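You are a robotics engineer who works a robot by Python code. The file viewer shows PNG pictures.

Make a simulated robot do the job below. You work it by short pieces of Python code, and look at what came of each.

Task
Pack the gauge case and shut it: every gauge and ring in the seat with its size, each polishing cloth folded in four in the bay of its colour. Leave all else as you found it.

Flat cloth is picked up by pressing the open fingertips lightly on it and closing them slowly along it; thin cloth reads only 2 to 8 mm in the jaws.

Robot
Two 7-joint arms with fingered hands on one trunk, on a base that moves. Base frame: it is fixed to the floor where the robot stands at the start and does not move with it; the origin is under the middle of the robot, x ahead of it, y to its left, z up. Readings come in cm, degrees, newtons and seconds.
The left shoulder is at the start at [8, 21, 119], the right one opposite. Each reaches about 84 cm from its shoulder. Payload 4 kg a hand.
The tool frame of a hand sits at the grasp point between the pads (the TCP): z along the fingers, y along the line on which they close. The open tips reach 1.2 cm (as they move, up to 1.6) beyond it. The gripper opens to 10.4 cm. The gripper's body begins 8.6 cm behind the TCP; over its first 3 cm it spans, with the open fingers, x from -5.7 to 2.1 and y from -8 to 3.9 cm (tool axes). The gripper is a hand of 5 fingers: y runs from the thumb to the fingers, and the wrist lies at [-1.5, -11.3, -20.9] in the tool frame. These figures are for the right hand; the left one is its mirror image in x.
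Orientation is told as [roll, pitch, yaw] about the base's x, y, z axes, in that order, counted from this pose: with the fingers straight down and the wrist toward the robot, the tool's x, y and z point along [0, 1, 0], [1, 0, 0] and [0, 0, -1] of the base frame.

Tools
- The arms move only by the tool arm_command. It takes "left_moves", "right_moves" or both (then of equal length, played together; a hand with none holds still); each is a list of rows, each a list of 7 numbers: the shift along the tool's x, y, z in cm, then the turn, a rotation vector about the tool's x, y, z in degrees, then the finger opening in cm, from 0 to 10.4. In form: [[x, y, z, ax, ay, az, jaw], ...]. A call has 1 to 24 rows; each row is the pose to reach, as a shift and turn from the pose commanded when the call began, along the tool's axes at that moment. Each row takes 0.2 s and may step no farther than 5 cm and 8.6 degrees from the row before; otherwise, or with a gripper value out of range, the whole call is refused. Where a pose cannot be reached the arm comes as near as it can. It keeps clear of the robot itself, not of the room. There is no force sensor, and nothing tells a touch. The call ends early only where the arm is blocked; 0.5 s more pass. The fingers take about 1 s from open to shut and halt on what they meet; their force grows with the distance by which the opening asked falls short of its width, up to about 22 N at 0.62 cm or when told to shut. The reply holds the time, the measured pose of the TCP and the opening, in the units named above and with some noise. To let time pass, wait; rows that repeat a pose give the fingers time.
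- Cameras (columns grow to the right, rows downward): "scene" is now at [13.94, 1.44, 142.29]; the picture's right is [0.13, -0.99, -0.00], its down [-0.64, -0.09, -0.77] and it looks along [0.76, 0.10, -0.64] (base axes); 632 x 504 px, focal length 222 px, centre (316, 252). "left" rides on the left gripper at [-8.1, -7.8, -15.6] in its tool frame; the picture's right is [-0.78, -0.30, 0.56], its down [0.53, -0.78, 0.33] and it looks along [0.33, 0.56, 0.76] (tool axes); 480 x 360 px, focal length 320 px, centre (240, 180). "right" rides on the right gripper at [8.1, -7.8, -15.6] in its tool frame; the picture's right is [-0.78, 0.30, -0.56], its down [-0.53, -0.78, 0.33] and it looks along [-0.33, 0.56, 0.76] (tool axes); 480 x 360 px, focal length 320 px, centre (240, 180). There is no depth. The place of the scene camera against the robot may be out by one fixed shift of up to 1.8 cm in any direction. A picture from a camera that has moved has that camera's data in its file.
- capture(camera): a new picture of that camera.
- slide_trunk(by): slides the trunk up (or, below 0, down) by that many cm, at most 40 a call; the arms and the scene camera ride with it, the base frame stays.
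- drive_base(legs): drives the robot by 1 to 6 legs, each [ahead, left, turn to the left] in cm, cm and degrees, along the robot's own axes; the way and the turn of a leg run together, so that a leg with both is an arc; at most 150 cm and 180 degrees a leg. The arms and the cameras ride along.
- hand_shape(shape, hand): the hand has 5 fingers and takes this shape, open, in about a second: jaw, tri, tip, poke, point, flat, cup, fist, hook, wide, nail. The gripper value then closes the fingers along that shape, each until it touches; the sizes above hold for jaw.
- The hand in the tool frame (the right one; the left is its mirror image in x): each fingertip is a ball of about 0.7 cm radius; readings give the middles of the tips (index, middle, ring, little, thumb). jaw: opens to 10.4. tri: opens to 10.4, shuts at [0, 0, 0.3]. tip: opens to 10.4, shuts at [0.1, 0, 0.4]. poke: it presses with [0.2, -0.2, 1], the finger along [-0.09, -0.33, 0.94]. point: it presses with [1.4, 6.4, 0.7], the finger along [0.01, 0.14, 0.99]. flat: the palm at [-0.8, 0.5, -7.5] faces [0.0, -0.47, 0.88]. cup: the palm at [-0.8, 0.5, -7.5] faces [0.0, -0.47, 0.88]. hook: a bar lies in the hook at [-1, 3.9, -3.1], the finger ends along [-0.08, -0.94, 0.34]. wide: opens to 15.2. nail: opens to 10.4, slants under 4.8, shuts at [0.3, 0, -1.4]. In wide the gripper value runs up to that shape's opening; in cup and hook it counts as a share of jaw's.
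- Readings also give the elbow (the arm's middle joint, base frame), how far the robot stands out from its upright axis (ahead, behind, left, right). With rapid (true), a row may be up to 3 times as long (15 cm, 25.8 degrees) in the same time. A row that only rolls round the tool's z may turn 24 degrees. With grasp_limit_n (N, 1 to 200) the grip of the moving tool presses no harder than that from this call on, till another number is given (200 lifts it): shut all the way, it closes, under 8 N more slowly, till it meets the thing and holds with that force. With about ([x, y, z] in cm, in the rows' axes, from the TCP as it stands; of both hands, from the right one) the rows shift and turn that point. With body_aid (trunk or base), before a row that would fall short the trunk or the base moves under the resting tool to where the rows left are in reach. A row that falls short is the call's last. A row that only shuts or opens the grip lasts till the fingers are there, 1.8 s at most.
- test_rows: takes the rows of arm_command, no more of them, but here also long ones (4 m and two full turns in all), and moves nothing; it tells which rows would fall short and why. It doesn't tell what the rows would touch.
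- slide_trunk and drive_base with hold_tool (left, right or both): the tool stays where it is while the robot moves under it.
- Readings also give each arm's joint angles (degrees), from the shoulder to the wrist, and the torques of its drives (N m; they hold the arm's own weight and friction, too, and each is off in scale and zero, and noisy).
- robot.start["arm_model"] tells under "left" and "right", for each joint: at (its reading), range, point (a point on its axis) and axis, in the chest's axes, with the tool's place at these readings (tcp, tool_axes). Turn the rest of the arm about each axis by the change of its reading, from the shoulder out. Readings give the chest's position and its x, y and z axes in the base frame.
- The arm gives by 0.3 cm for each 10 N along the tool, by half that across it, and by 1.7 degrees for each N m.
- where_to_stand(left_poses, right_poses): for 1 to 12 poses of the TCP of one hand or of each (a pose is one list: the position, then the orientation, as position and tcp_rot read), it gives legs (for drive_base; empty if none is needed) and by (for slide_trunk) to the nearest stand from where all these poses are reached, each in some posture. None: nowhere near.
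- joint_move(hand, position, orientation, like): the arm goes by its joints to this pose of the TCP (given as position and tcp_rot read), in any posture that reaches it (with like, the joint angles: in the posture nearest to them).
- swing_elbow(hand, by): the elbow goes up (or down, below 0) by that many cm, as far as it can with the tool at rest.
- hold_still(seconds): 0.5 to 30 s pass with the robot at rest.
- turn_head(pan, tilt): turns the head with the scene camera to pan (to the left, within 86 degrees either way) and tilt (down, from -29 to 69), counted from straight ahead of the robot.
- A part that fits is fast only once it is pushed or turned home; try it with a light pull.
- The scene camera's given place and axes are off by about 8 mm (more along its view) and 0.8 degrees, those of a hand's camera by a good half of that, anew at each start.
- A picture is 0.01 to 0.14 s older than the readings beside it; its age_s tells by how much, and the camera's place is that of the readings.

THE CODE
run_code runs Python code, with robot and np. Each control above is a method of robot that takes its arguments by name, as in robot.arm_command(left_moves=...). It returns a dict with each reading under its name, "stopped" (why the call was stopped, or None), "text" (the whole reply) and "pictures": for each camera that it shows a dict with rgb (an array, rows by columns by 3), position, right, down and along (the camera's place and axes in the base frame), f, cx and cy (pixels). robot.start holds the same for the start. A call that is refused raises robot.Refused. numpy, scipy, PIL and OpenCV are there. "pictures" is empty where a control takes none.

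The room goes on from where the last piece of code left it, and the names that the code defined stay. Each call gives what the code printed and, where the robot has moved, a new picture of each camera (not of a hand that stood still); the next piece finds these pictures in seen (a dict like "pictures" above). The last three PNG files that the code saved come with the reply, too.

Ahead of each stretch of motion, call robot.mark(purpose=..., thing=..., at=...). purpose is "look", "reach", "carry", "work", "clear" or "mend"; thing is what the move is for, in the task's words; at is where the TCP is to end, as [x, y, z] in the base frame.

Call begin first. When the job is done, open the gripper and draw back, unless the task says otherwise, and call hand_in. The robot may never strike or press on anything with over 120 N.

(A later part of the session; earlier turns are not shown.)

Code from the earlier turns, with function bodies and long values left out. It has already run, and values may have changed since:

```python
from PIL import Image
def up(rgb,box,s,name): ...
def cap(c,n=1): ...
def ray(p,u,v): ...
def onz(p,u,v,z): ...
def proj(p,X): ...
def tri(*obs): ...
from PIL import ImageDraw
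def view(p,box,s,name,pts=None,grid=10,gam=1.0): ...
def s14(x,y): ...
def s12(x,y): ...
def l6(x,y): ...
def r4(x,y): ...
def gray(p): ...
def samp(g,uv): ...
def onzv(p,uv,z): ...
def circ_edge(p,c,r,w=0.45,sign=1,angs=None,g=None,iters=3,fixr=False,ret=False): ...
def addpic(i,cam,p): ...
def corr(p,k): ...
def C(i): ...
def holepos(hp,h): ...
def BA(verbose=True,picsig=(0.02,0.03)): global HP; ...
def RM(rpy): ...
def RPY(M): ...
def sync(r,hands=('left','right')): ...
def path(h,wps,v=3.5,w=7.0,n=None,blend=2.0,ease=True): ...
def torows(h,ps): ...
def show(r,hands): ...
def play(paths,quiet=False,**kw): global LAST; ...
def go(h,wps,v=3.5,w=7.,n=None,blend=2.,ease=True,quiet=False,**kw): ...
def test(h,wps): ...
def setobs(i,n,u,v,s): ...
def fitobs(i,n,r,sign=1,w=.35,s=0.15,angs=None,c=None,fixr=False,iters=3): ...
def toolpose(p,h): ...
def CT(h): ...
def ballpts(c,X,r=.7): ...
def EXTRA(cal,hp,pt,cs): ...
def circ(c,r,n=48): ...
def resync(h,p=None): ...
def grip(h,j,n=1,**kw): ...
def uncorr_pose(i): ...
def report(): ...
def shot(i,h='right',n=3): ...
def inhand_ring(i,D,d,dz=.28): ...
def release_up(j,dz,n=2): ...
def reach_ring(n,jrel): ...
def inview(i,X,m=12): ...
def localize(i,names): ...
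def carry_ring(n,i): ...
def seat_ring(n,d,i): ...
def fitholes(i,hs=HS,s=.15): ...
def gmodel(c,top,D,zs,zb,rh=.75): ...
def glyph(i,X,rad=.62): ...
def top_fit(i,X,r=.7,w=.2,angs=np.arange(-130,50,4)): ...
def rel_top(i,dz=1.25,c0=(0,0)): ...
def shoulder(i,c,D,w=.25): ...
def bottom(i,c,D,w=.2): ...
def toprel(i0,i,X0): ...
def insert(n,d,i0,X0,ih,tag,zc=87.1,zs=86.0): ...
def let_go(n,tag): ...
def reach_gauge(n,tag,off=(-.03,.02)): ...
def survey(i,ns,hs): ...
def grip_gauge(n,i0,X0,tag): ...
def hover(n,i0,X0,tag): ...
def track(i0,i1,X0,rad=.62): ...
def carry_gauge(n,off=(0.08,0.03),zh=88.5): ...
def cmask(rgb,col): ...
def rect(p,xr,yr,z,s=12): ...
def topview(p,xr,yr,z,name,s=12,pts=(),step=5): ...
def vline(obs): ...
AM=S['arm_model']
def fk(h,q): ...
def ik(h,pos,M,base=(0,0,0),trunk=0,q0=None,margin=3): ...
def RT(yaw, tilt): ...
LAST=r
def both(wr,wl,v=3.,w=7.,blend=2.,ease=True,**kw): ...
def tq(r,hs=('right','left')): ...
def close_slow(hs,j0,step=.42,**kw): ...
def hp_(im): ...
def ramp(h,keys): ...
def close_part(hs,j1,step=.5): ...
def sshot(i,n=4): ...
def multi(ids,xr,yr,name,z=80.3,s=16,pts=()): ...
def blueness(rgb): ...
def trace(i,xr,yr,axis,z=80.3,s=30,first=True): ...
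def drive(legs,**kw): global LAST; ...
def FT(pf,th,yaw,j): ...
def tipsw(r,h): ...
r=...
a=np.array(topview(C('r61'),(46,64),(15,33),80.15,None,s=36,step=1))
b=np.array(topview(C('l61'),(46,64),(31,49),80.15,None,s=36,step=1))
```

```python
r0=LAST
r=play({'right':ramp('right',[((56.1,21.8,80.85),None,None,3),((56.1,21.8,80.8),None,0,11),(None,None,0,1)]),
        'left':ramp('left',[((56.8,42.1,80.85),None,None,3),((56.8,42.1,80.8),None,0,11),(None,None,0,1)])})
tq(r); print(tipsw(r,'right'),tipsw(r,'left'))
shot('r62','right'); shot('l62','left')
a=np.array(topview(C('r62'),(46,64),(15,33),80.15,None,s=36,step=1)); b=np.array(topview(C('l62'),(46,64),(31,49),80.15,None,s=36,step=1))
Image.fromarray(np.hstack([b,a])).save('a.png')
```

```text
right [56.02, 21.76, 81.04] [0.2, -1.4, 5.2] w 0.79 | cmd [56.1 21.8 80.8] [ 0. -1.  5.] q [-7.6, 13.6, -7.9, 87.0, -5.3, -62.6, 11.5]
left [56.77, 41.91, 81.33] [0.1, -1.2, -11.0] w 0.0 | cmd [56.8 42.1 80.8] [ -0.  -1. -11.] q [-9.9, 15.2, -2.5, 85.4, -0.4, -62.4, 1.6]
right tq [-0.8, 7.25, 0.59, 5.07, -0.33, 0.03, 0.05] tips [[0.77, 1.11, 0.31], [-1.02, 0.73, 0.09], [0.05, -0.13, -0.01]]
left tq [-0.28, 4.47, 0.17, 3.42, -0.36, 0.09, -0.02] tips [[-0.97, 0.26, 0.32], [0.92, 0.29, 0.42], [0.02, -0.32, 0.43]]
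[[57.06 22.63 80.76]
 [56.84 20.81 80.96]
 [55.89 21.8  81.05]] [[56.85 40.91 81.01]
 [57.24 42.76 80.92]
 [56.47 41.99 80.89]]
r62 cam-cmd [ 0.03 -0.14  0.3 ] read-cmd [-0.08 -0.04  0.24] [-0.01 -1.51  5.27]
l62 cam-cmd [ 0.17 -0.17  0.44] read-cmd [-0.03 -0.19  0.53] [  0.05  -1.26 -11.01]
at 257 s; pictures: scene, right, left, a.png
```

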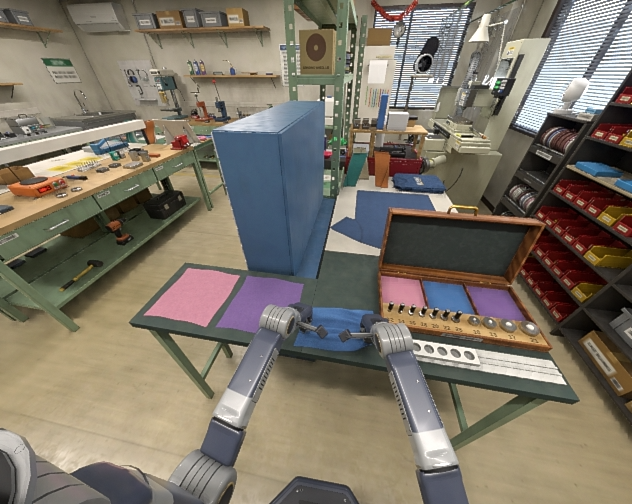

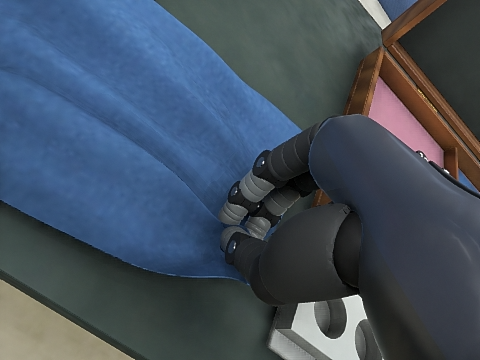

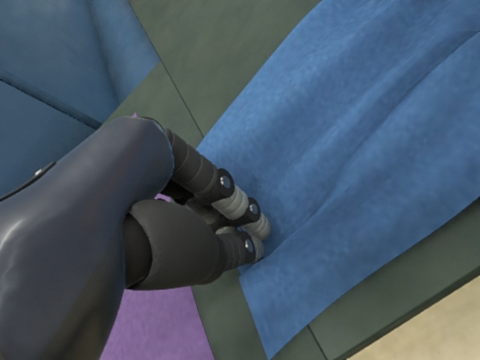

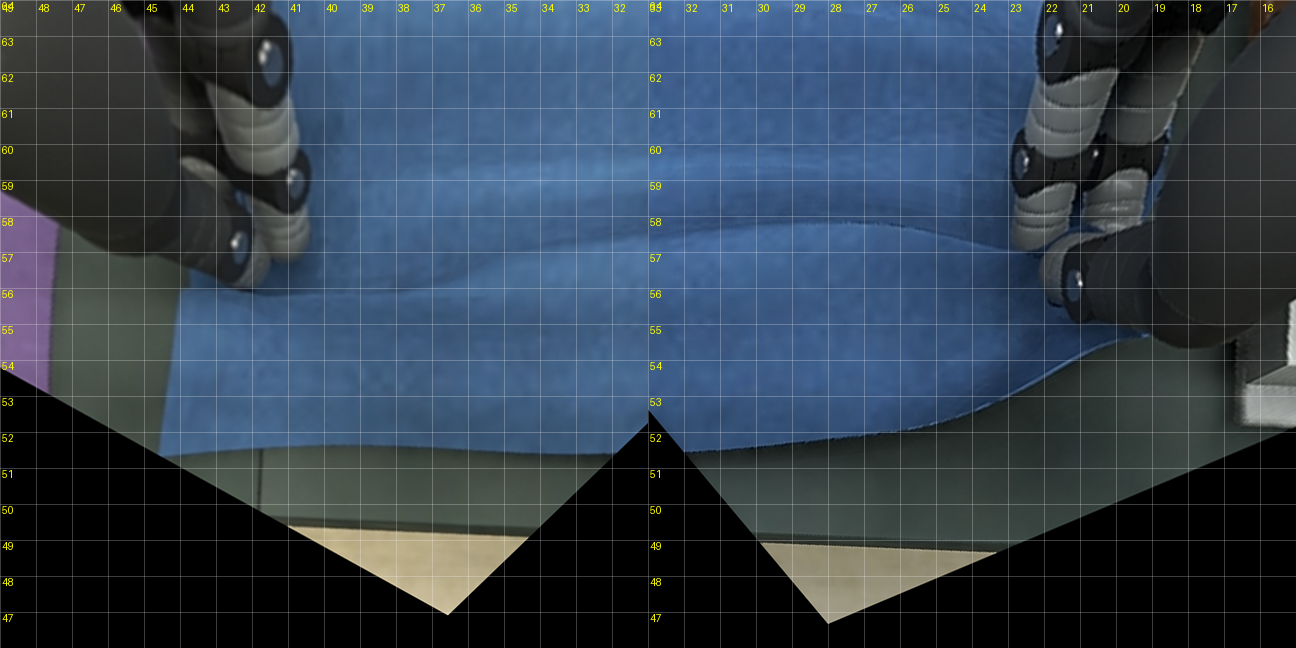

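```python
robot.mark(purpose='mend',thing='blue polishing cloth',at=[50.2,21.8,81.1])
r=play({'right':ramp('right',[((55.3,21.8,81.1),None,0,1),((50.4,21.8,81.1),None,0,5)]),
        'left':ramp('left',[((56.2,42.1,81.0),None,0,1),((52.5,42.1,81.0),None,0,5)])})
tq(r); print(tipsw(r,'right'),tipsw(r,'left'))
shot('r63','right'); shot('l63','left'); sshot('s27')
a=np.array(topview(C('r63'),(43,61),(15,33),80.15,None,s=36,step=1)); b=np.array(topview(C('l63'),(43,61),(31,49),80.15,None,s=36,step=1))
Image.fromarray(np.hstack([b,a])).save('a.png')
view(C('s27'),(270,290,410,390),8,'c.png',grid=20)
```

```text
right [50.32, 21.62, 81.19] [-0.1, -1.2, 5.2] w 0.55 | cmd [50.4 21.8 81.1] [ 0. -1.  5.] q [-8.5, 3.3, -8.8, 98.4, -7.8, -64.3, 13.2]
left [52.63, 41.91, 81.19] [0.2, -1.2, -11.0] w 0.0 | cmd [52.5 42.1 81. ] [ -0.  -1. -11.] q [-10.7, 7.5, -3.1, 94.2, -1.7, -63.4, 3.1]
right tq [-1.24, 7.48, 0.3, 6.72, -0.14, 0.4, 0.1] tips [[0.7, 1.05, 0.32], [-0.93, 0.67, 0.18], [0.12, -0.14, -0.03]]
left tq [-0.74, 4.45, -0.18, 4.37, 0.02, -0.26, 0.05] tips [[-1.12, -0.11, 0.25], [0.89, -0.01, 0.41], [-0.26, 0.29, 0.23]]
[[51.31 22.41 80.89]
 [51.08 20.75 81.03]
 [50.17 21.73 81.22]] [[52.31 40.83 80.93]
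 [52.8  42.79 80.78]
 [52.87 41.6  80.97]]
r63 cam-cmd [-0.01 -0.08  0.06] read-cmd [-0.08 -0.18  0.09] [-0.06 -1.15  5.2 ]
l63 cam-cmd [0.22 0.01 0.31] read-cmd [ 0.13 -0.19  0.19] [  0.24  -1.34 -11.01]
at 259 s; pictures: scene, right, left, a.png, c.png
```

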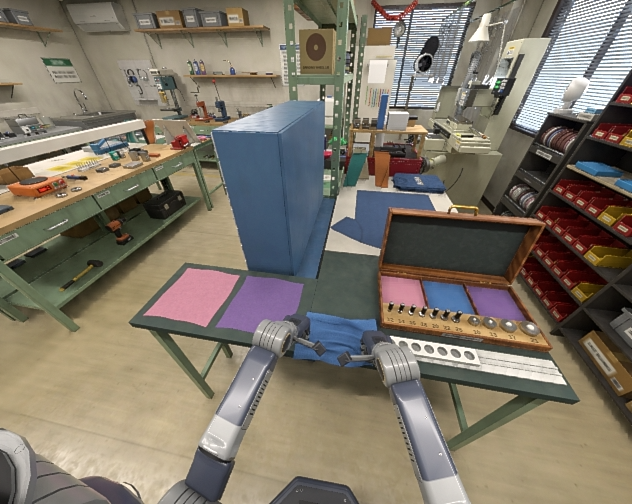

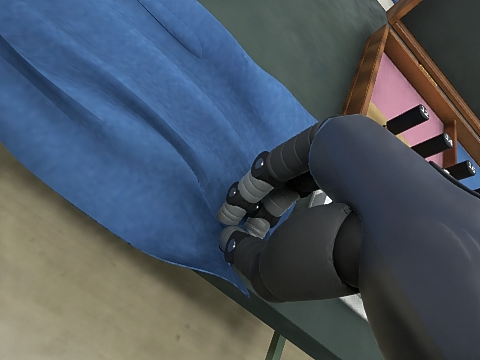

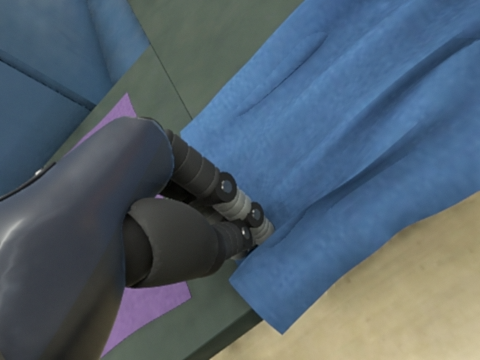

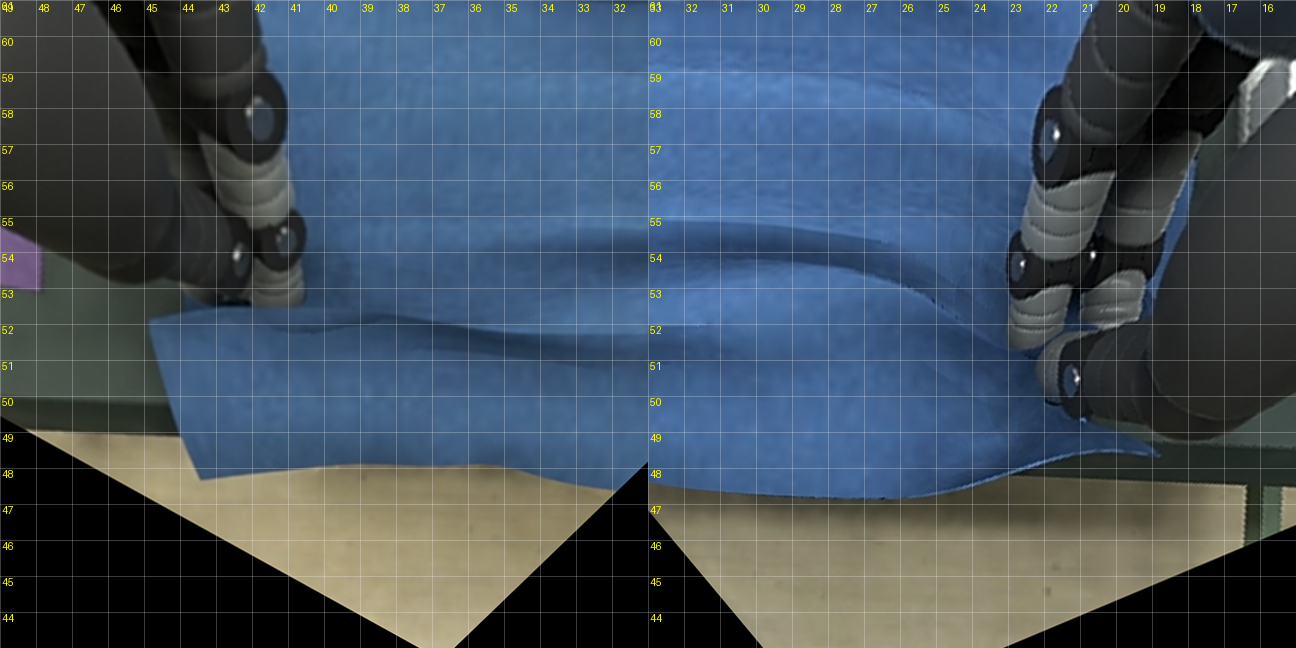

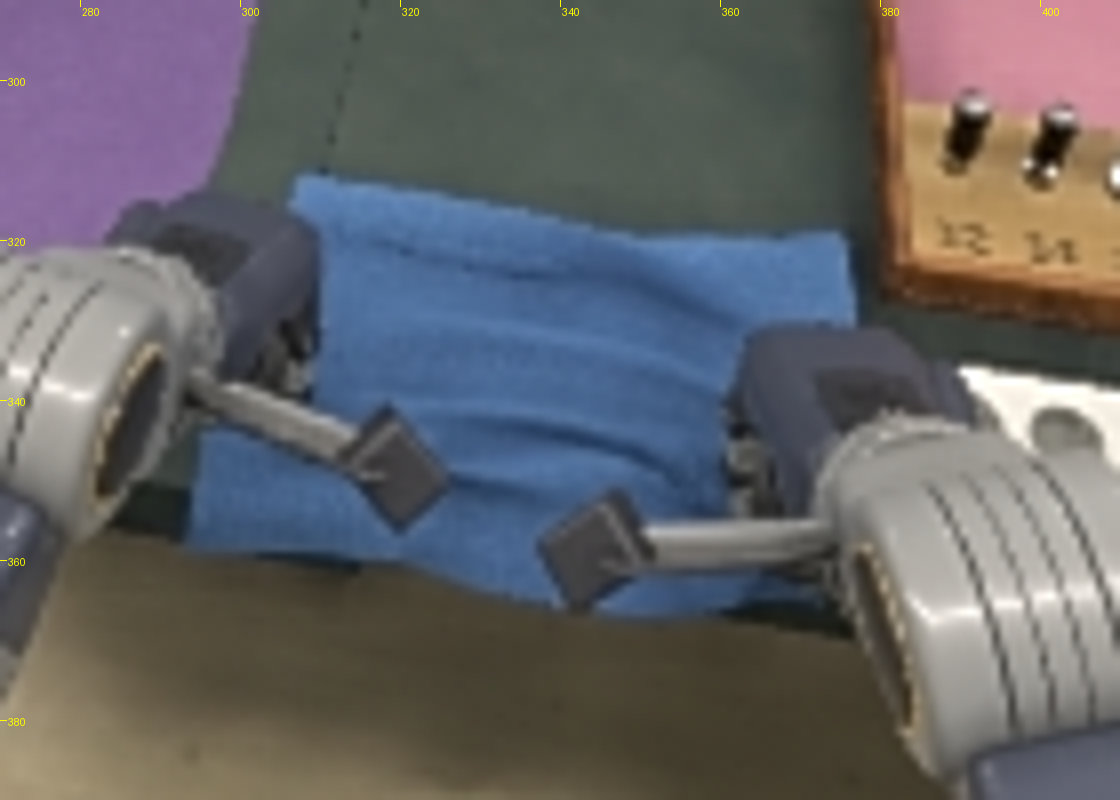

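```python
robot.mark(purpose='clear',thing='blue polishing cloth',at=[52.5,21.8,85])
r=play({'right':ramp('right',[((52.3,21.9,81.2),None,4.0,4),((52.3,21.9,83.5),None,4.0,2)]),
        'left':ramp('left',[((53.0,42.1,83.0),None,0,3),((53.0,42.1,85),None,3.0,3)])},quiet=True)
robot.mark(purpose='reach',thing='blue polishing cloth',at=list(FT((47.5,21.7,83.2),45,2,6)[0].round(1)))
r=both([((51.5,21.9,86.5),[0,-6,5],4.5),FT((48.3,21.7,88),32,2,6),FT((47.3,21.7,83.2),45,2,6)],
       [((52,42.2,86.8),[0,-6,-11],4),FT((49,42.4,88),32,-8,6),FT((48.1,42.4,83.2),45,-8,6)],v=2.8,blend=1.5)
tq(r); print(tipsw(r,'right'),tipsw(r,'left'))
shot('r64','right'); shot('l64','left'); sshot('s28')
Image.fromarray(np.hstack([C('l64')['rgb'],C('r64')['rgb']])).resize((1920,720),Image.BICUBIC).save('b.png')
view(C('s28'),(270,290,410,390),8,'c.png',grid=20)
```

```text
right [44.38, 21.62, 81.0] [0.2, -45.0, 1.8] w 5.84 | cmd [44.45 21.6  80.88] [  0. -45.   2.] q [-15.9, -27.0, -10.7, 92.5, -124.2, -29.1, 126.2]
left [45.29, 42.68, 80.97] [0.3, -45.3, -8.1] w 5.95 | cmd [45.27 42.8  80.88] [ -0. -45.  -8.] q [23.4, -31.5, -20.4, 92.8, -36.4, 20.5, 22.0]
right tq [-0.75, 2.36, -0.21, 8.11, -0.58, -0.64, 0.11] tips [[0.9, 3.68, 0.35], [-0.83, 3.65, 0.35], [0.0, -3.74, 0.36]]
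left tq [-0.93, -0.7, -1.12, 7.08, 0.08, 1.13, 0.06] tips [[-0.87, 3.62, 0.44], [0.88, 3.7, 0.37], [0.0, -3.77, 0.32]]
[[47.2  22.61 83.36]
 [47.24 20.88 83.33]
 [41.99 21.55 78.1 ]] [[48.   41.42 83.23]
 [48.25 43.15 83.34]
 [42.89 43.02 78.07]]
r64 cam-cmd [-0.13 -0.08  0.11] read-cmd [-0.07  0.02  0.12] [  0.21 -44.96   1.81]
l64 cam-cmd [-0.08 -0.07  0.14] read-cmd [ 0.02 -0.12  0.09] [  0.53 -45.4   -8.4 ]
at 264 s; pictures: scene, right, left, b.png, c.png
```

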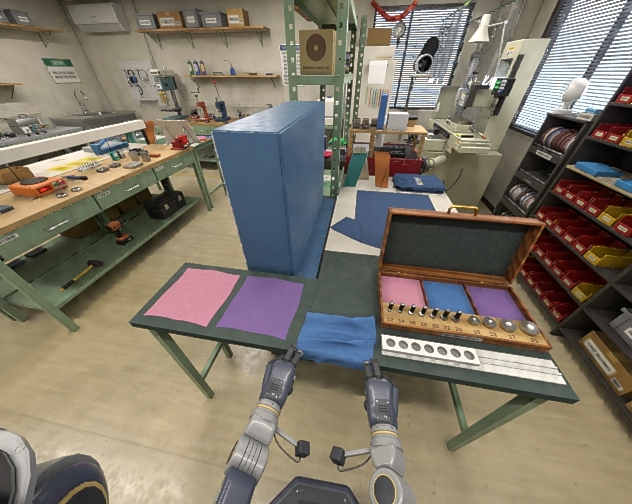

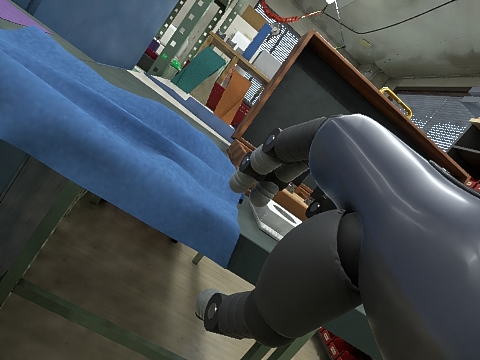

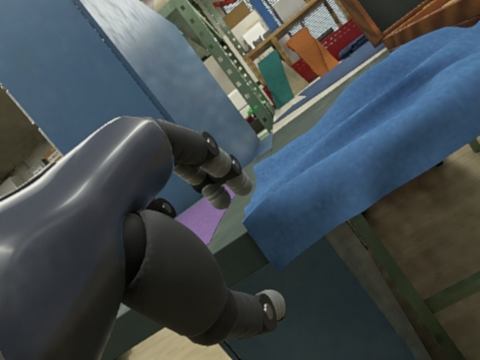

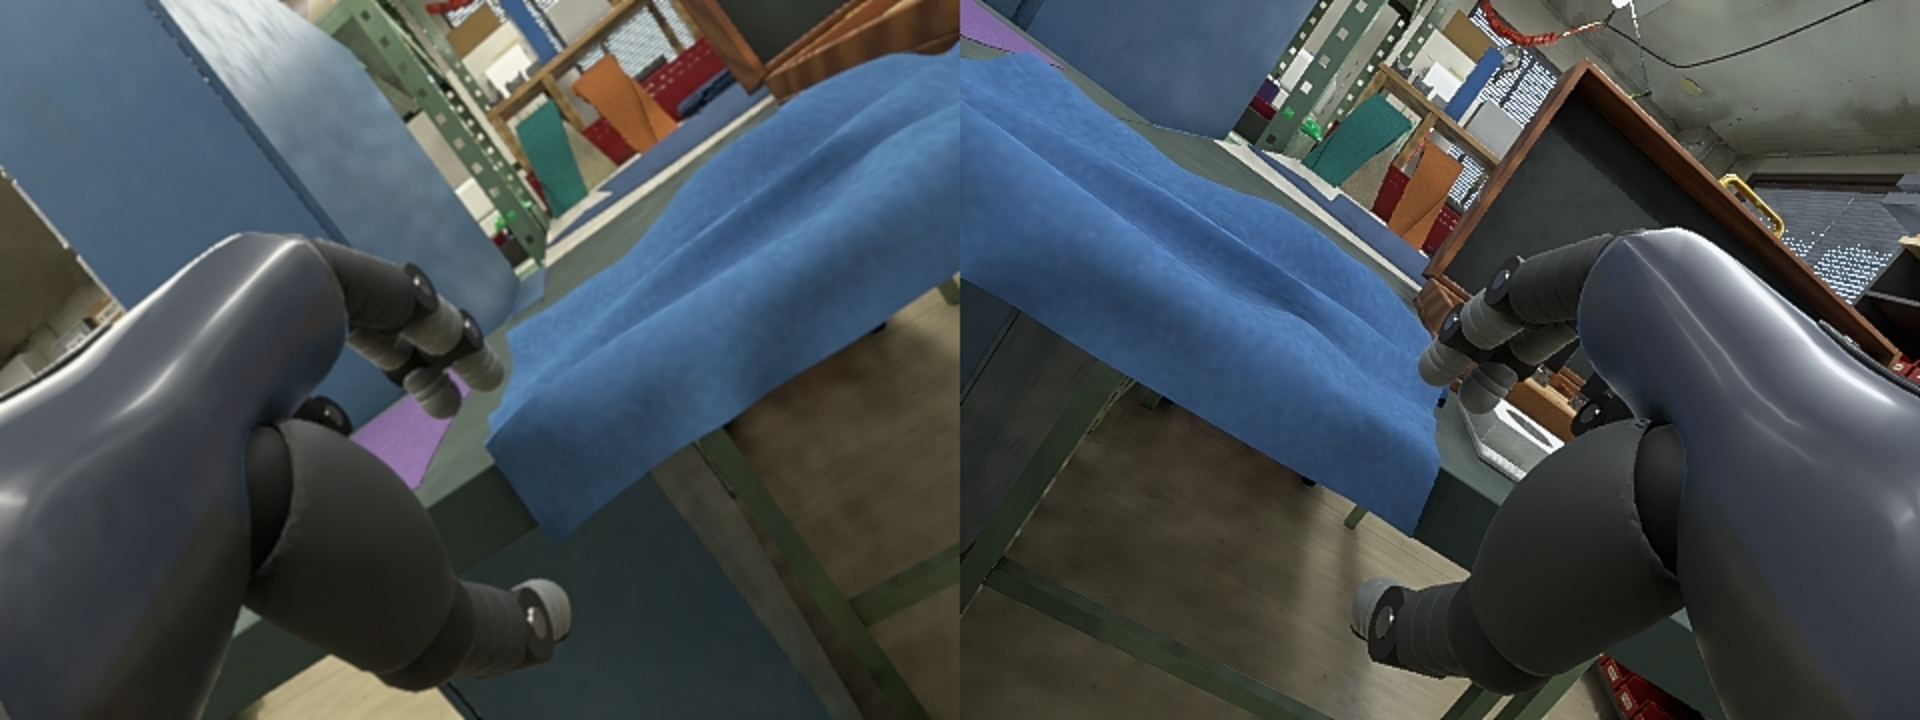

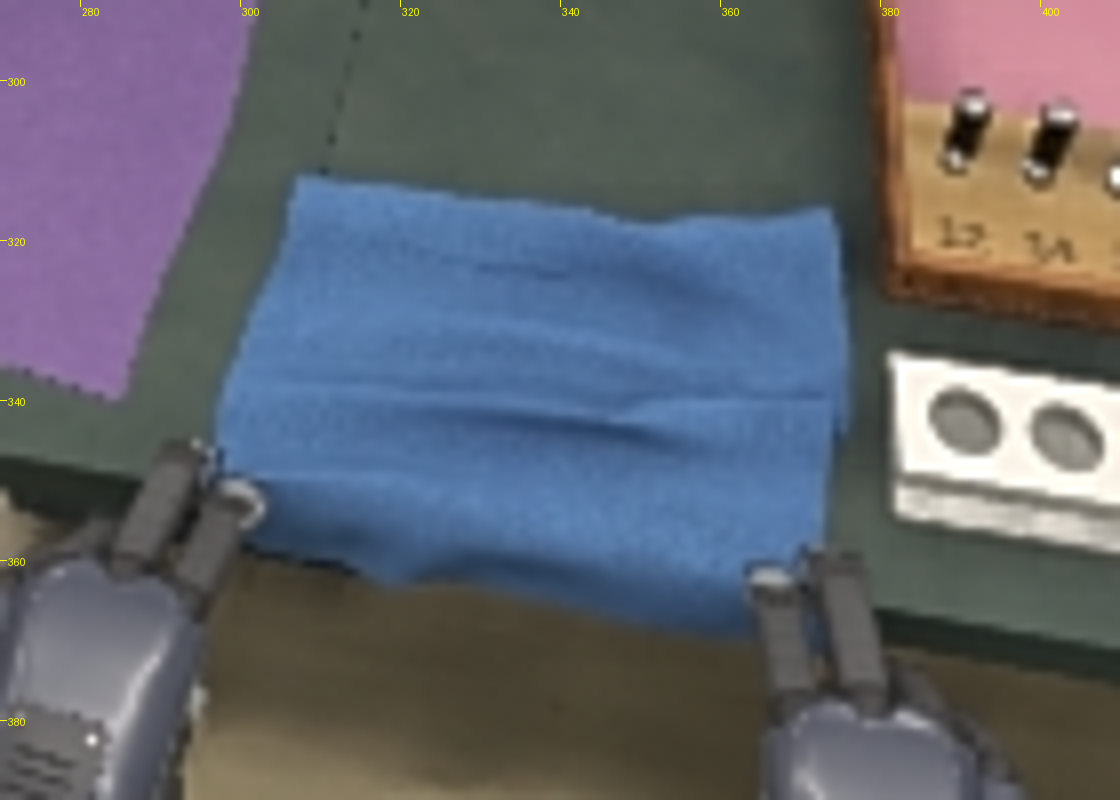

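```python
def ony(p,u,v,y):
    o=np.array(p['position']); d=np.array(p['along'])+np.array(p['right'])*(u-p['cx'])/p['f']+np.array(p['down'])*(v-p['cy'])/p['f']
    return o+d*(y-o[1])/d[1]
def onx(p,u,v,x):
    o=np.array(p['position']); d=np.array(p['along'])+np.array(p['right'])*(u-p['cx'])/p['f']+np.array(p['down'])*(v-p['cy'])/p['f']
    return o+d*(x-o[0])/d[0]
for y in(19.5,20,20.5): print('R',ony(C('r64'),227,267,y),ony(C('r64'),239,233,y))
for y in(43.7,44.2,44.7): print('L',ony(C('l64'),279,271,y),ony(C('l64'),243,222,y))
print(tri((C('l64'),279,271),(C('l63'),281,334)))
print(AM['right']['range'])
# draw the table edge into the pictures
ims=[]
for i in('l64','r64'):
    p=C(i); im=Image.fromarray(p['rgb']).resize((960,720),Image.BICUBIC); d=ImageDraw.Draw(im)
    for z in(80.05,77.05):
        P=[tuple(np.array(proj(p,np.array([47.85+0.042*y,y,z])))[:2]*2) for y in(12,52)]
        d.line(P,fill='yellow')
    ims.append(np.array(im))
Image.fromarray(np.hstack(ims)).save('b.png')
```

```text
R [46.92 19.5  78.05] [48.93 19.5  79.93]
R [45.89 20.   78.51] [47.8  20.   80.29]
R [44.87 20.5  78.97] [46.66 20.5  80.66]
L [49.96 43.7  76.02] [50.61 43.7  80.57]
L [51.68 44.2  75.21] [52.38 44.2  80.11]
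L [53.4 44.7 74.4] [54.15 44.7  79.65]
(array([48.57, 44.05, 76.97]), array([0.81, 0.81]))
[[-107.0, 107.0], [-66.0, 124.0], [-147.0, 147.0], [2.0, 147.0], [-164.0, 164.0], [-115.0, 115.0], [-172.0, 172.0]]
at 264 s; pictures: b.png
```

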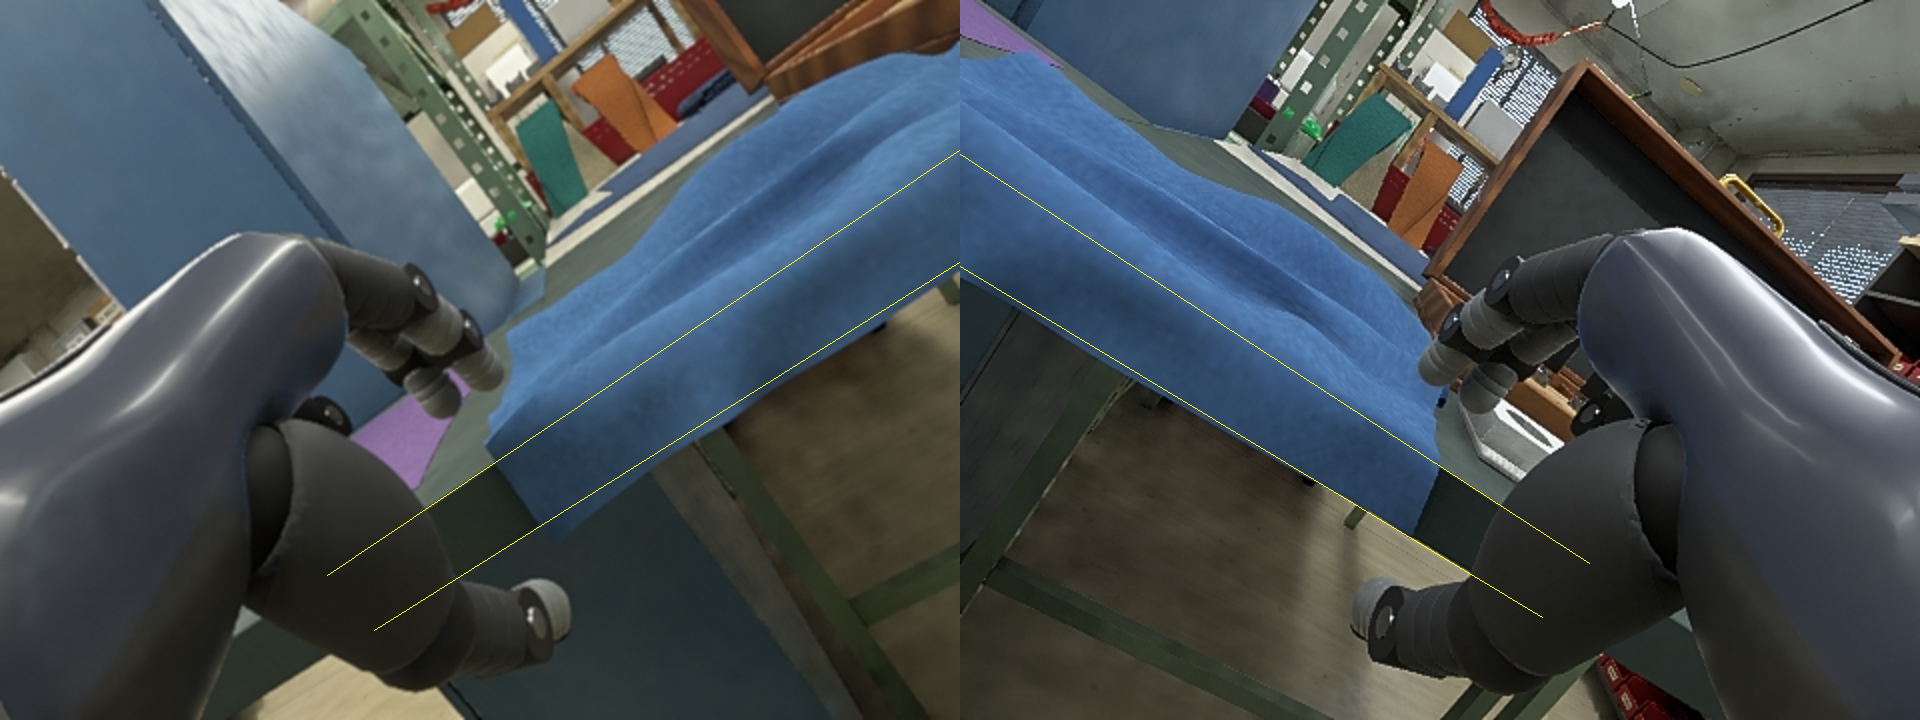

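```python
def TH(pt,th,yaw,j):
    M=RM([0,-th,yaw]); return (np.array(pt,float)-M@np.array([0,-(j/2+0.76),0.3]),M,j)
def EX(y): return 47.85+0.042*y
wr=[TH((EX(21.3)-3.6,21.3,75.5),52,2,8.5)]; wl=[TH((EX(42)-3.6,42.3,75.5),52,-8,8.5)]
print(test('right',wr+[TH((EX(21.3)-0.6,21.3,75.5),52,2,8.5),TH((EX(21.3)-2,21.3,79.3),52,2,0)]))
print(test('left',wl+[TH((EX(42)-0.6,42.3,75.5),52,-8,8.5),TH((EX(42)-2,42.3,79.3),52,-8,0)]))
robot.mark(purpose='reach',thing='blue polishing cloth',at=list(wr[0][0].round(1)))
r=play({'right':ramp('right',[wr[0]+(4,)]),'left':ramp('left',[wl[0]+(4,)])})
print(tipsw(r,'right'),tipsw(r,'left'))
shot('r65','right'); shot('l65','left')
Image.fromarray(np.hstack([C('l65')['rgb'],C('r65')['rgb']])).resize((1920,720),Image.BICUBIC).save('b.png')
```

```text
every row is in reach
right fingertips at the last pose, as now bent (base frame): [[49.5, 22.3, 82.7], [49.5, 20.6, 82.7], [42.1, 18.6, 83.0], [41.6, 17.5, 83.3], [44.8, 21.2, 76.9]]
every row is in reach
left fingertips at the last pose, as now bent (base frame): [[50.2, 40.9, 82.6], [50.5, 42.7, 82.7], [43.4, 45.3, 82.9], [43.0, 46.6, 83.2], [45.7, 42.5, 76.9]]
right [47.92, 21.39, 79.63] [-0.1, -52.1, 2.1] w 8.39 | cmd [47.99 21.4  79.63] [  0. -52.   2.] q [-24.8, -19.2, -3.7, 80.4, -133.9, -37.9, 139.7]
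left [48.82, 41.73, 79.57] [0.4, -51.8, -8.3] w 8.67 | cmd [48.83 41.9  79.63] [ -0. -52.  -8.] q [34.4, -24.6, -28.9, 80.2, -30.4, 30.9, 14.1]
[[51.25 22.34 83.28]
 [51.29 20.68 83.25]
 [45.08 21.28 75.48]] [[52.11 40.4  83.27]
 [52.32 42.09 83.14]
 [45.89 42.16 75.36]]
r65 cam-cmd [-0.05  0.01  0.08] read-cmd [-0.07 -0.01 -0.  ] [ -0.21 -52.07   2.15]
l65 cam-cmd [ 0.03 -0.11 -0.02] read-cmd [-0.01 -0.17 -0.06] [  0.51 -51.95  -8.26]
at 265 s; pictures: scene, right, left, b.png
```

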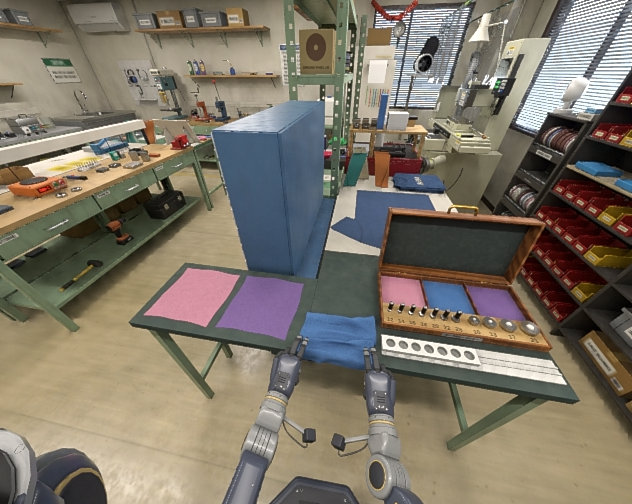

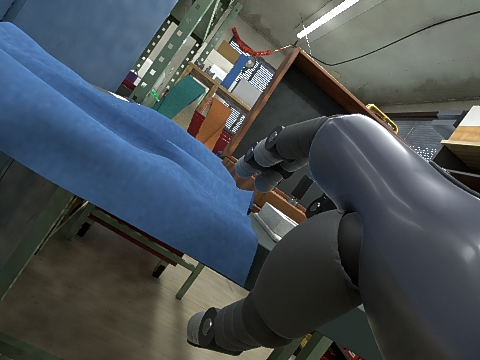

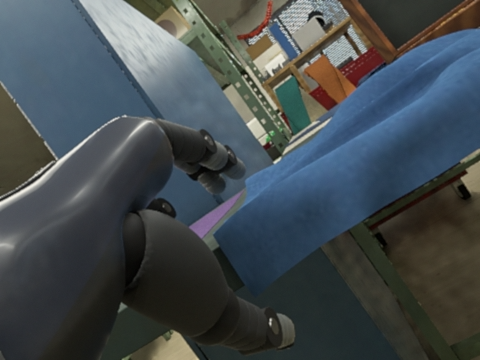

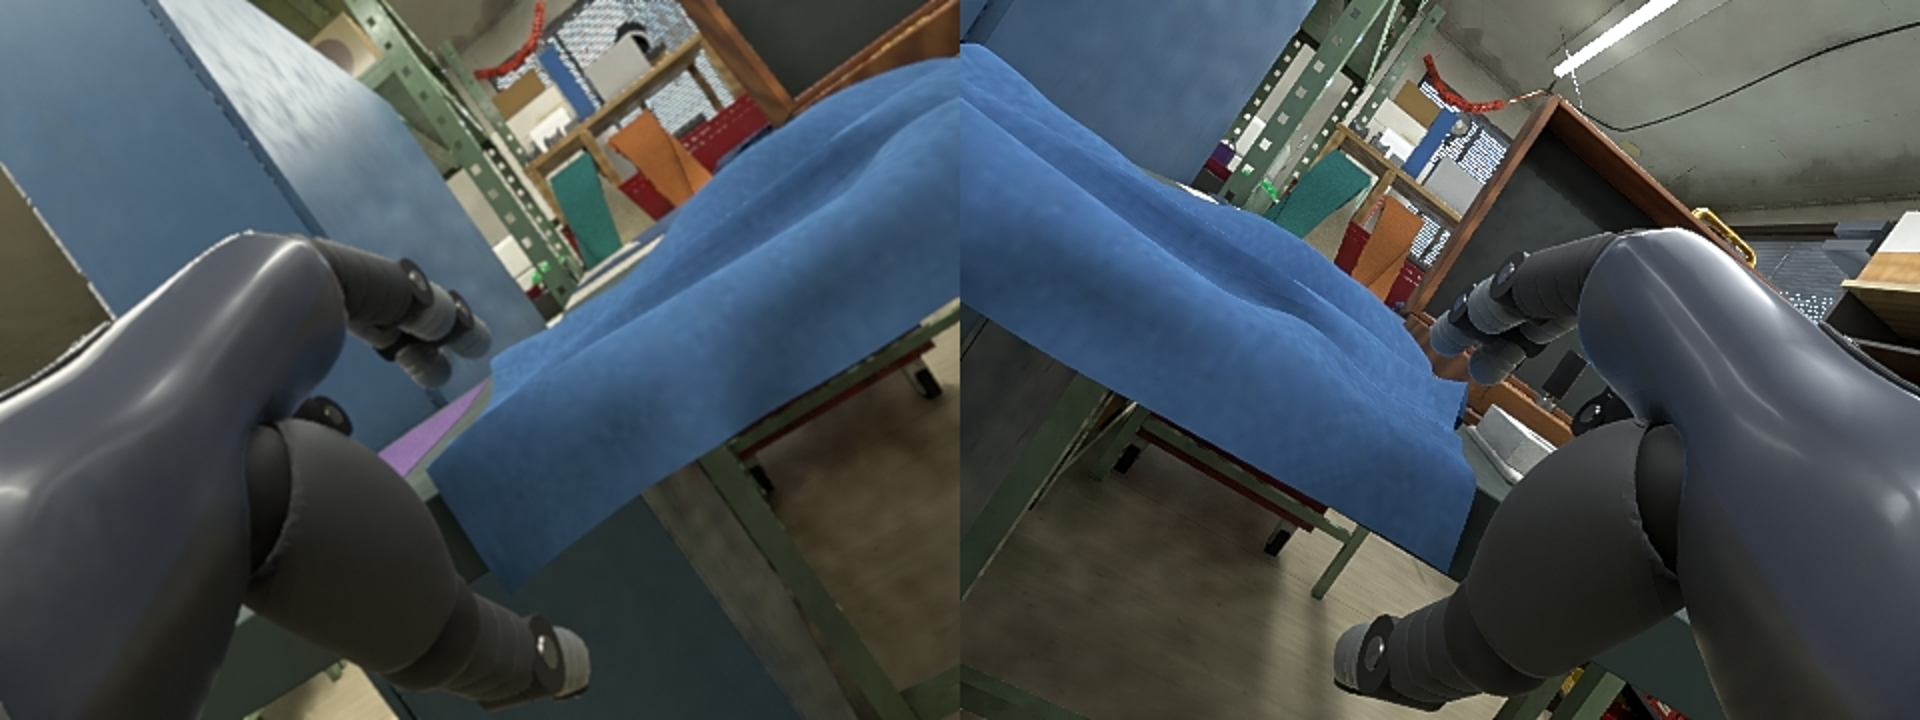

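```python
print(tri((C('r64'),227.5,267.5),(C('r65'),245,287.5)), tri((C('r64'),239,233),(C('r65'),257.5,240)))
print(tri((C('l64'),279,271),(C('l65'),256,297)), tri((C('l64'),243,222),(C('l65'),213,235)))
print(EX(19.5),EX(43.5))
```

```text
(array([48.6 , 18.62, 77.27]), array([0., 0.])) (array([47.91, 20.07, 80.31]), array([0.11, 0.11]))
(array([49.81, 43.68, 76.06]), array([0.03, 0.03])) (array([49.29, 43.37, 80.88]), array([0.04, 0.04]))
48.669000000000004 49.677
at 265 s; pictures: none, as the robot has not moved
```

```python
robot.mark(purpose='mend',thing='blue polishing cloth',at=list(FT((EX(21.3)+2,21.3,80.65),50,2,6.5)[0].round(1)))
eR,eL=EX(21.3),EX(41.8)
r=play({'right':ramp('right',[FT((eR+0.6,21.3,82.0),50,2,6.5)+(3,),FT((eR+0.5,21.3,80.65),50,2,6.5)+(2,),FT((eR+2.1,21.3,80.65),50,2,6.5)+(2,)]),
        'left':ramp('left',[FT((eL+0.5,41.9,82.2),50,-8,6.5)+(3,),FT((eL+0.4,41.9,80.7),50,-8,6.5)+(2,),FT((eL+2.7,41.9,80.7),50,-8,6.5)+(2,)])})
tq(r);print(tipsw(r,'right'),tipsw(r,'left'))
shot('r66','right'); shot('l66','left'); sshot('s29')
Image.fromarray(np.hstack([C('l66')['rgb'],C('r66')['rgb']])).resize((1920,720),Image.BICUBIC).save('b.png')
view(C('s29'),(270,290,410,390),8,'c.png',grid=20)
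```

```text
right [47.7, 21.11, 77.99] [-0.3, -50.2, 2.3] w 6.68 | cmd [48.04 21.2  77.9 ] [ -0. -50.   2.] q [-25.6, -18.4, -3.0, 78.0, -133.4, -37.4, 140.1]
left [49.53, 42.12, 77.93] [0.5, -50.1, -8.2] w 6.72 | cmd [49.53 42.29 77.95] [  0. -50.  -8.] q [32.6, -21.7, -28.9, 77.1, -26.4, 29.4, 11.9]
right tq [-0.72, 3.03, 0.65, 7.7, -0.54, -0.81, 0.11] tips [[0.92, 4.08, 0.35], [-0.87, 4.01, 0.35], [0.03, -4.07, 0.27]]
left tq [-0.71, -0.73, -0.89, 6.0, -0.02, 0.99, 0.07] tips [[-0.86, 4.04, 0.36], [0.94, 4.11, 0.41], [0.0, -3.99, 0.25]]
[[50.55 22.14 80.9 ]
 [50.56 20.35 80.85]
 [45.3  21.04 74.69]] [[52.25 40.86 80.79]
 [52.58 42.63 80.83]
 [47.19 42.46 74.71]]
r66 cam-cmd [-0.15  0.06 -0.03] read-cmd [-0.34 -0.09  0.09] [ -0.35 -50.29   2.41]
l66 cam-cmd [ 0.12 -0.17  0.07] read-cmd [ 0.   -0.17 -0.02] [  0.58 -50.2   -8.36]
at 267 s; pictures: scene, right, left, b.png, c.png
```

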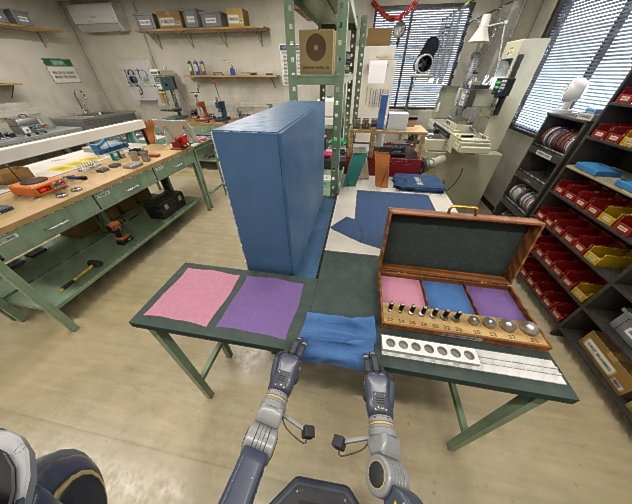

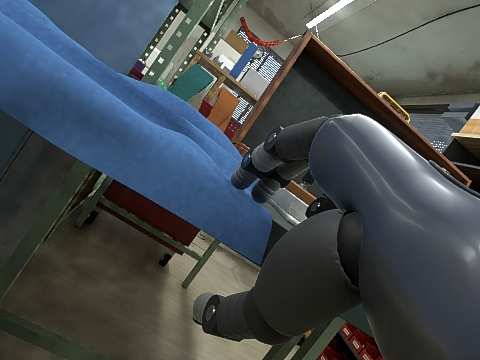

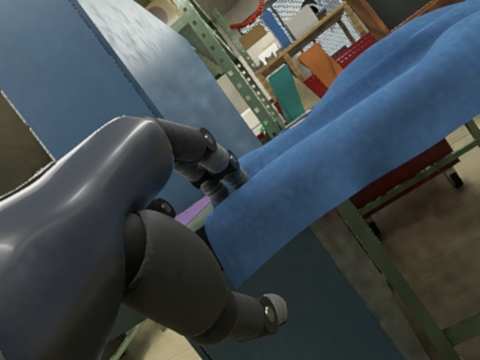

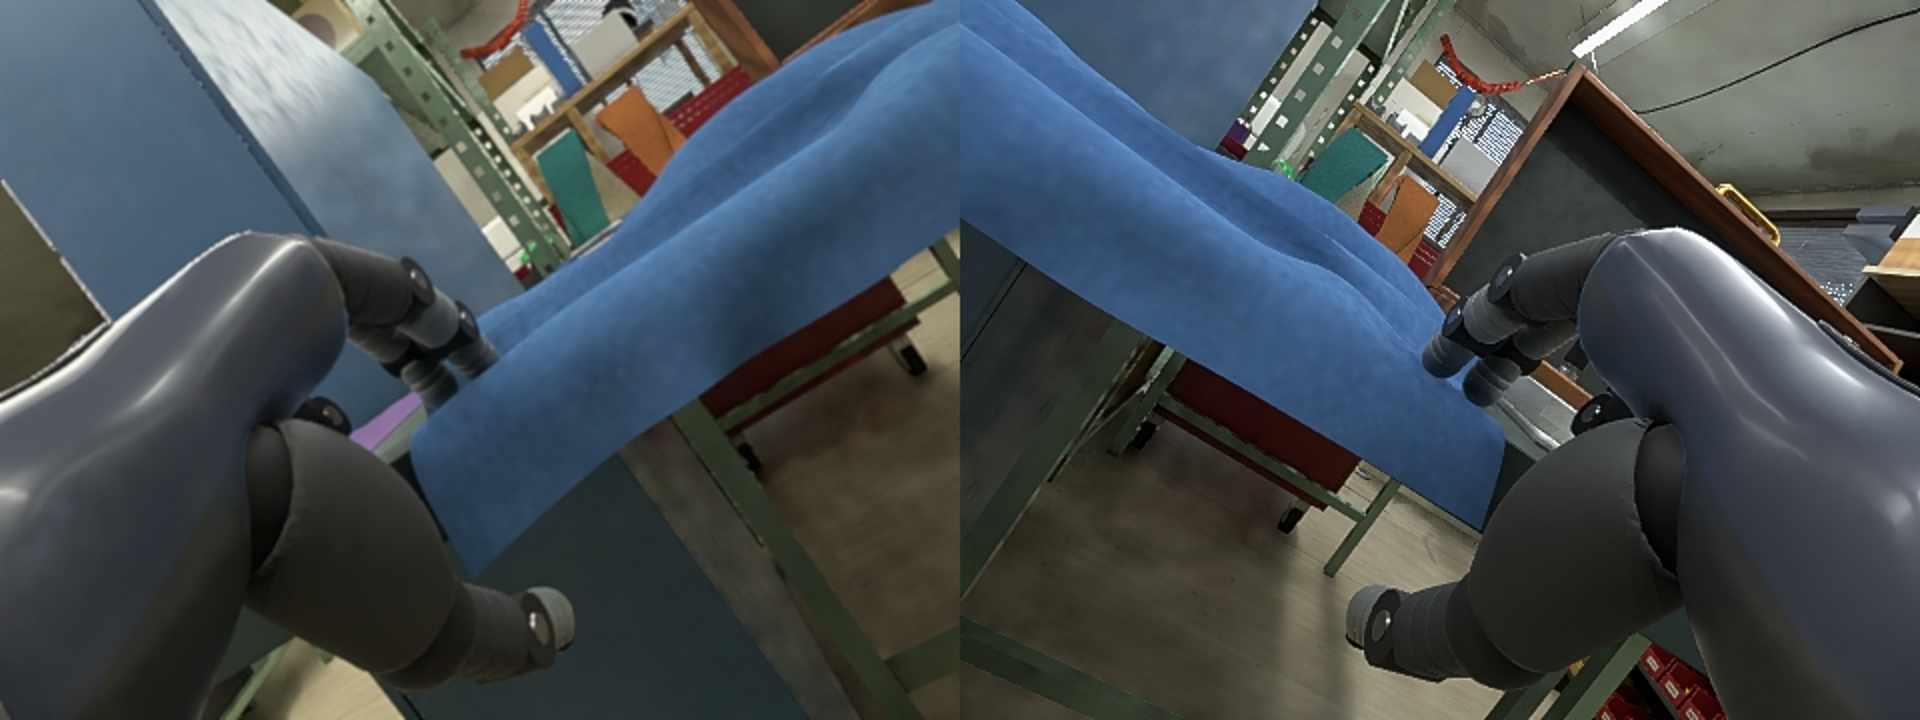

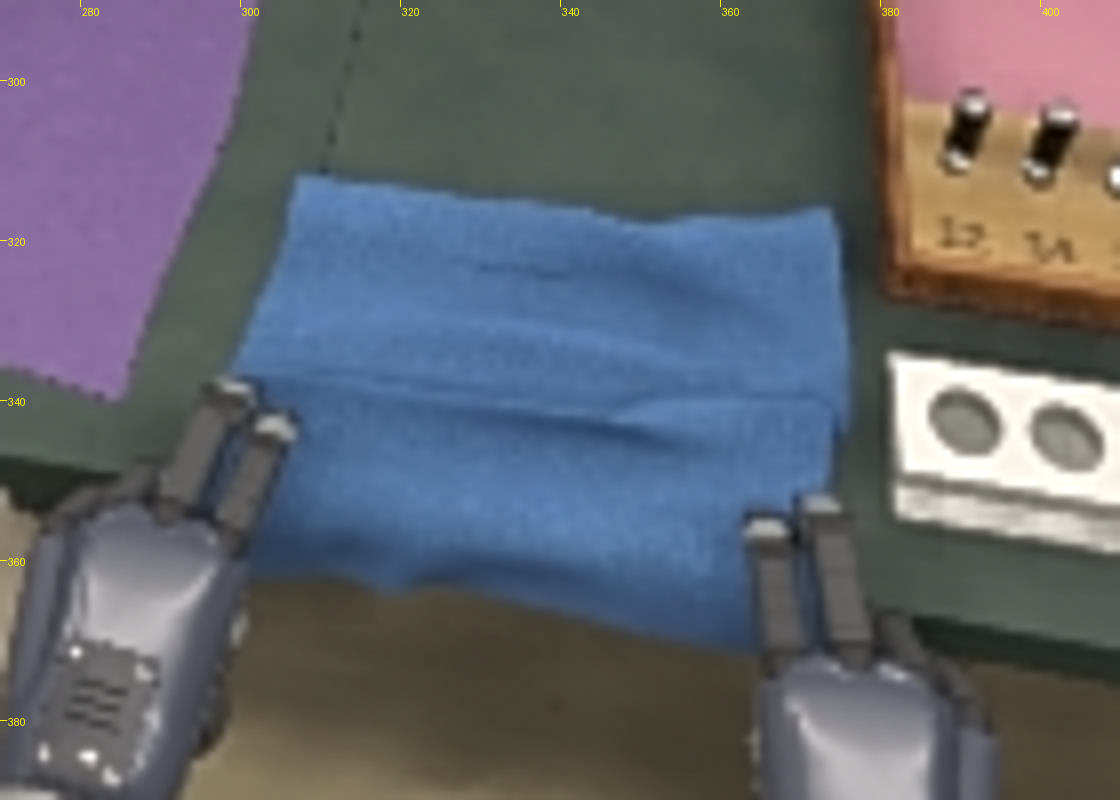

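```python
import cv2
def blueness(rgb,col='blue'):
    f=rgb.astype(float); 
    if col=='blue': return (f[...,2]-f[...,0])/(f.sum(2)+30)*3
    if col=='purple': return (f[...,2]+f[...,0]-2*f[...,1])/(f.sum(2)+30)*3
    if col=='pink': return (1.5*f[...,0]+.5*f[...,2]-2*f[...,1])/(f.sum(2)+30)*3
def rayd(p,u,v):
    d=np.array(p['along'])+np.array(p['right'])*(u-p['cx'])/p['f']+np.array(p['down'])*(v-p['cy'])/p['f']; return np.array(p['position']),d/np.linalg.norm(d)
def edge3d(ph,ps,uvs,col='blue',thr=0.3,t0=8,t1=30):
    B=blueness(ps['rgb'],col); out=[]
    for u,v in uvs:
        o,d=rayd(ph,u,v); ts=np.arange(t0,t1,0.05); P=o+ts[:,None]*d
        uv=np.array([proj(ps,q)[:2] for q in P]); val=cv2.remap(B.astype(np.float32),uv[:,0].astype(np.float32)[None],uv[:,1].astype(np.float32)[None],cv2.INTER_LINEAR)[0]
        k=np.where(val>thr)[0]
        out.append(P[k[0]] if len(k) else None)
        if len(k): print((u,v),P[k[0]].round(2),'out',round(EX(P[k[0]][1])-P[k[0]][0],2))
    return out
edge3d(C('r66'),C('s29'),[(215,237),(200,229),(160,206),(120,183),(60,150)])
edge3d(C('l66'),C('s29'),[(260,266),(280,250),(320,218),(360,189),(420,154)])
print(tri((C('r64'),227.5,267.5),(C('r66'),261,266)))
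for y in (19,19.5,20,20.5): print(ony(C('r66'),261,266,y))
for y in (43,43.5,44): print(ony(C('l66'),236,289,y))
```

```text
(215, 237) [48.13 22.23 77.26] out 0.66
(200, 229) [47.99 23.29 77.24] out 0.84
(160, 206) [48.17 25.86 77.12] out 0.77
(120, 183) [48.53 28.27 76.95] out 0.5
(60, 150) [49.01 31.65 76.66] out 0.17
(260, 266) [53.88 43.71 74.84] out -4.2
(280, 250) [48.72 40.6  76.7 ] out 0.84
(320, 218) [48.88 37.82 76.93] out 0.56
(360, 189) [48.76 35.28 77.1 ] out 0.57
(420, 154) [48.93 31.92 76.88] out 0.26
(array([48.92, 18.35, 77.06]), array([0.11, 0.11]))
[47.56 19.   77.38]
[46.69 19.5  77.62]
[45.81 20.   77.86]
[44.94 20.5  78.1 ]
[46.37 43.   77.  ]
[47.51 43.5  76.6 ]
[48.66 44.   76.19]
at 267 s; pictures: none, as the robot has not moved
```

```python
robot.mark(purpose='reach',thing='blue polishing cloth',at=list(TH((eR-0.8,20.9,78.3),50,2,7)[0].round(1)))
def scoop(e,y,yaw,th=50,j=7.5):
    return [TH((e-1.6,y,75.1),th,yaw,j)+(2,),TH((e-0.1,y,75.3),th,yaw,j)+(2,),TH((e-0.1,y,76.2),th,yaw,j)+(2,),TH((e-0.5,y,76.55),th,yaw,j)+(1,),TH((e-0.75,y,77.1),th,yaw,j)+(1,),TH((e-0.8,y,78.3),th,yaw,j-0.8)+(3,)]
r=play({'right':ramp('right',scoop(eR+0.1,21.0,2)),'left':ramp('left',scoop(eL,42.3,-8))})
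tq(r);print(tipsw(r,'right'),tipsw(r,'left'))
shot('r67','right'); shot('l67','left'); sshot('s30')
Image.fromarray(np.hstack([C('l67')['rgb'],C('r67')['rgb']])).resize((1920,720),Image.BICUBIC).save('b.png')
view(C('s30'),(270,290,410,390),8,'c.png',grid=20)
```

```text
right [50.5, 21.11, 81.68] [-0.3, -50.1, 2.3] w 6.57 | cmd [50.46 21.08 81.64] [ -0. -50.   2.] q [-22.9, -17.2, -2.1, 85.1, -128.3, -29.5, 132.5]
left [51.08, 41.73, 81.62] [0.3, -50.0, -8.2] w 6.81 | cmd [51.19 41.96 81.64] [  0. -50.  -8.] q [30.5, -21.4, -30.2, 84.8, -26.3, 21.2, 13.3]
right tq [-1.29, 4.52, 0.45, 7.7, -0.77, -0.87, 0.15] tips [[0.92, 4.08, 0.35], [-0.91, 4.11, 0.41], [-0.02, -4.18, 0.36]]
left tq [-0.56, 0.01, -1.01, 6.84, 0.03, 1.26, 0.06] tips [[-0.83, 4.13, 0.38], [0.94, 4.11, 0.41], [0.02, -4.08, 0.33]]
[[53.35 22.14 84.58]
 [53.48 20.32 84.57]
 [48.1  20.99 78.24]] [[53.88 40.49 84.54]
 [54.14 42.24 84.51]
 [48.74 42.09 78.28]]
r67 cam-cmd [ 0.05 -0.01 -0.05] read-cmd [0.04 0.03 0.04] [ -0.38 -50.13   2.27]
l67 cam-cmd [-0.1  -0.19  0.07] read-cmd [-0.11 -0.23 -0.02] [  0.33 -50.09  -8.17]
at 270 s; pictures: scene, right, left, b.png, c.png
```

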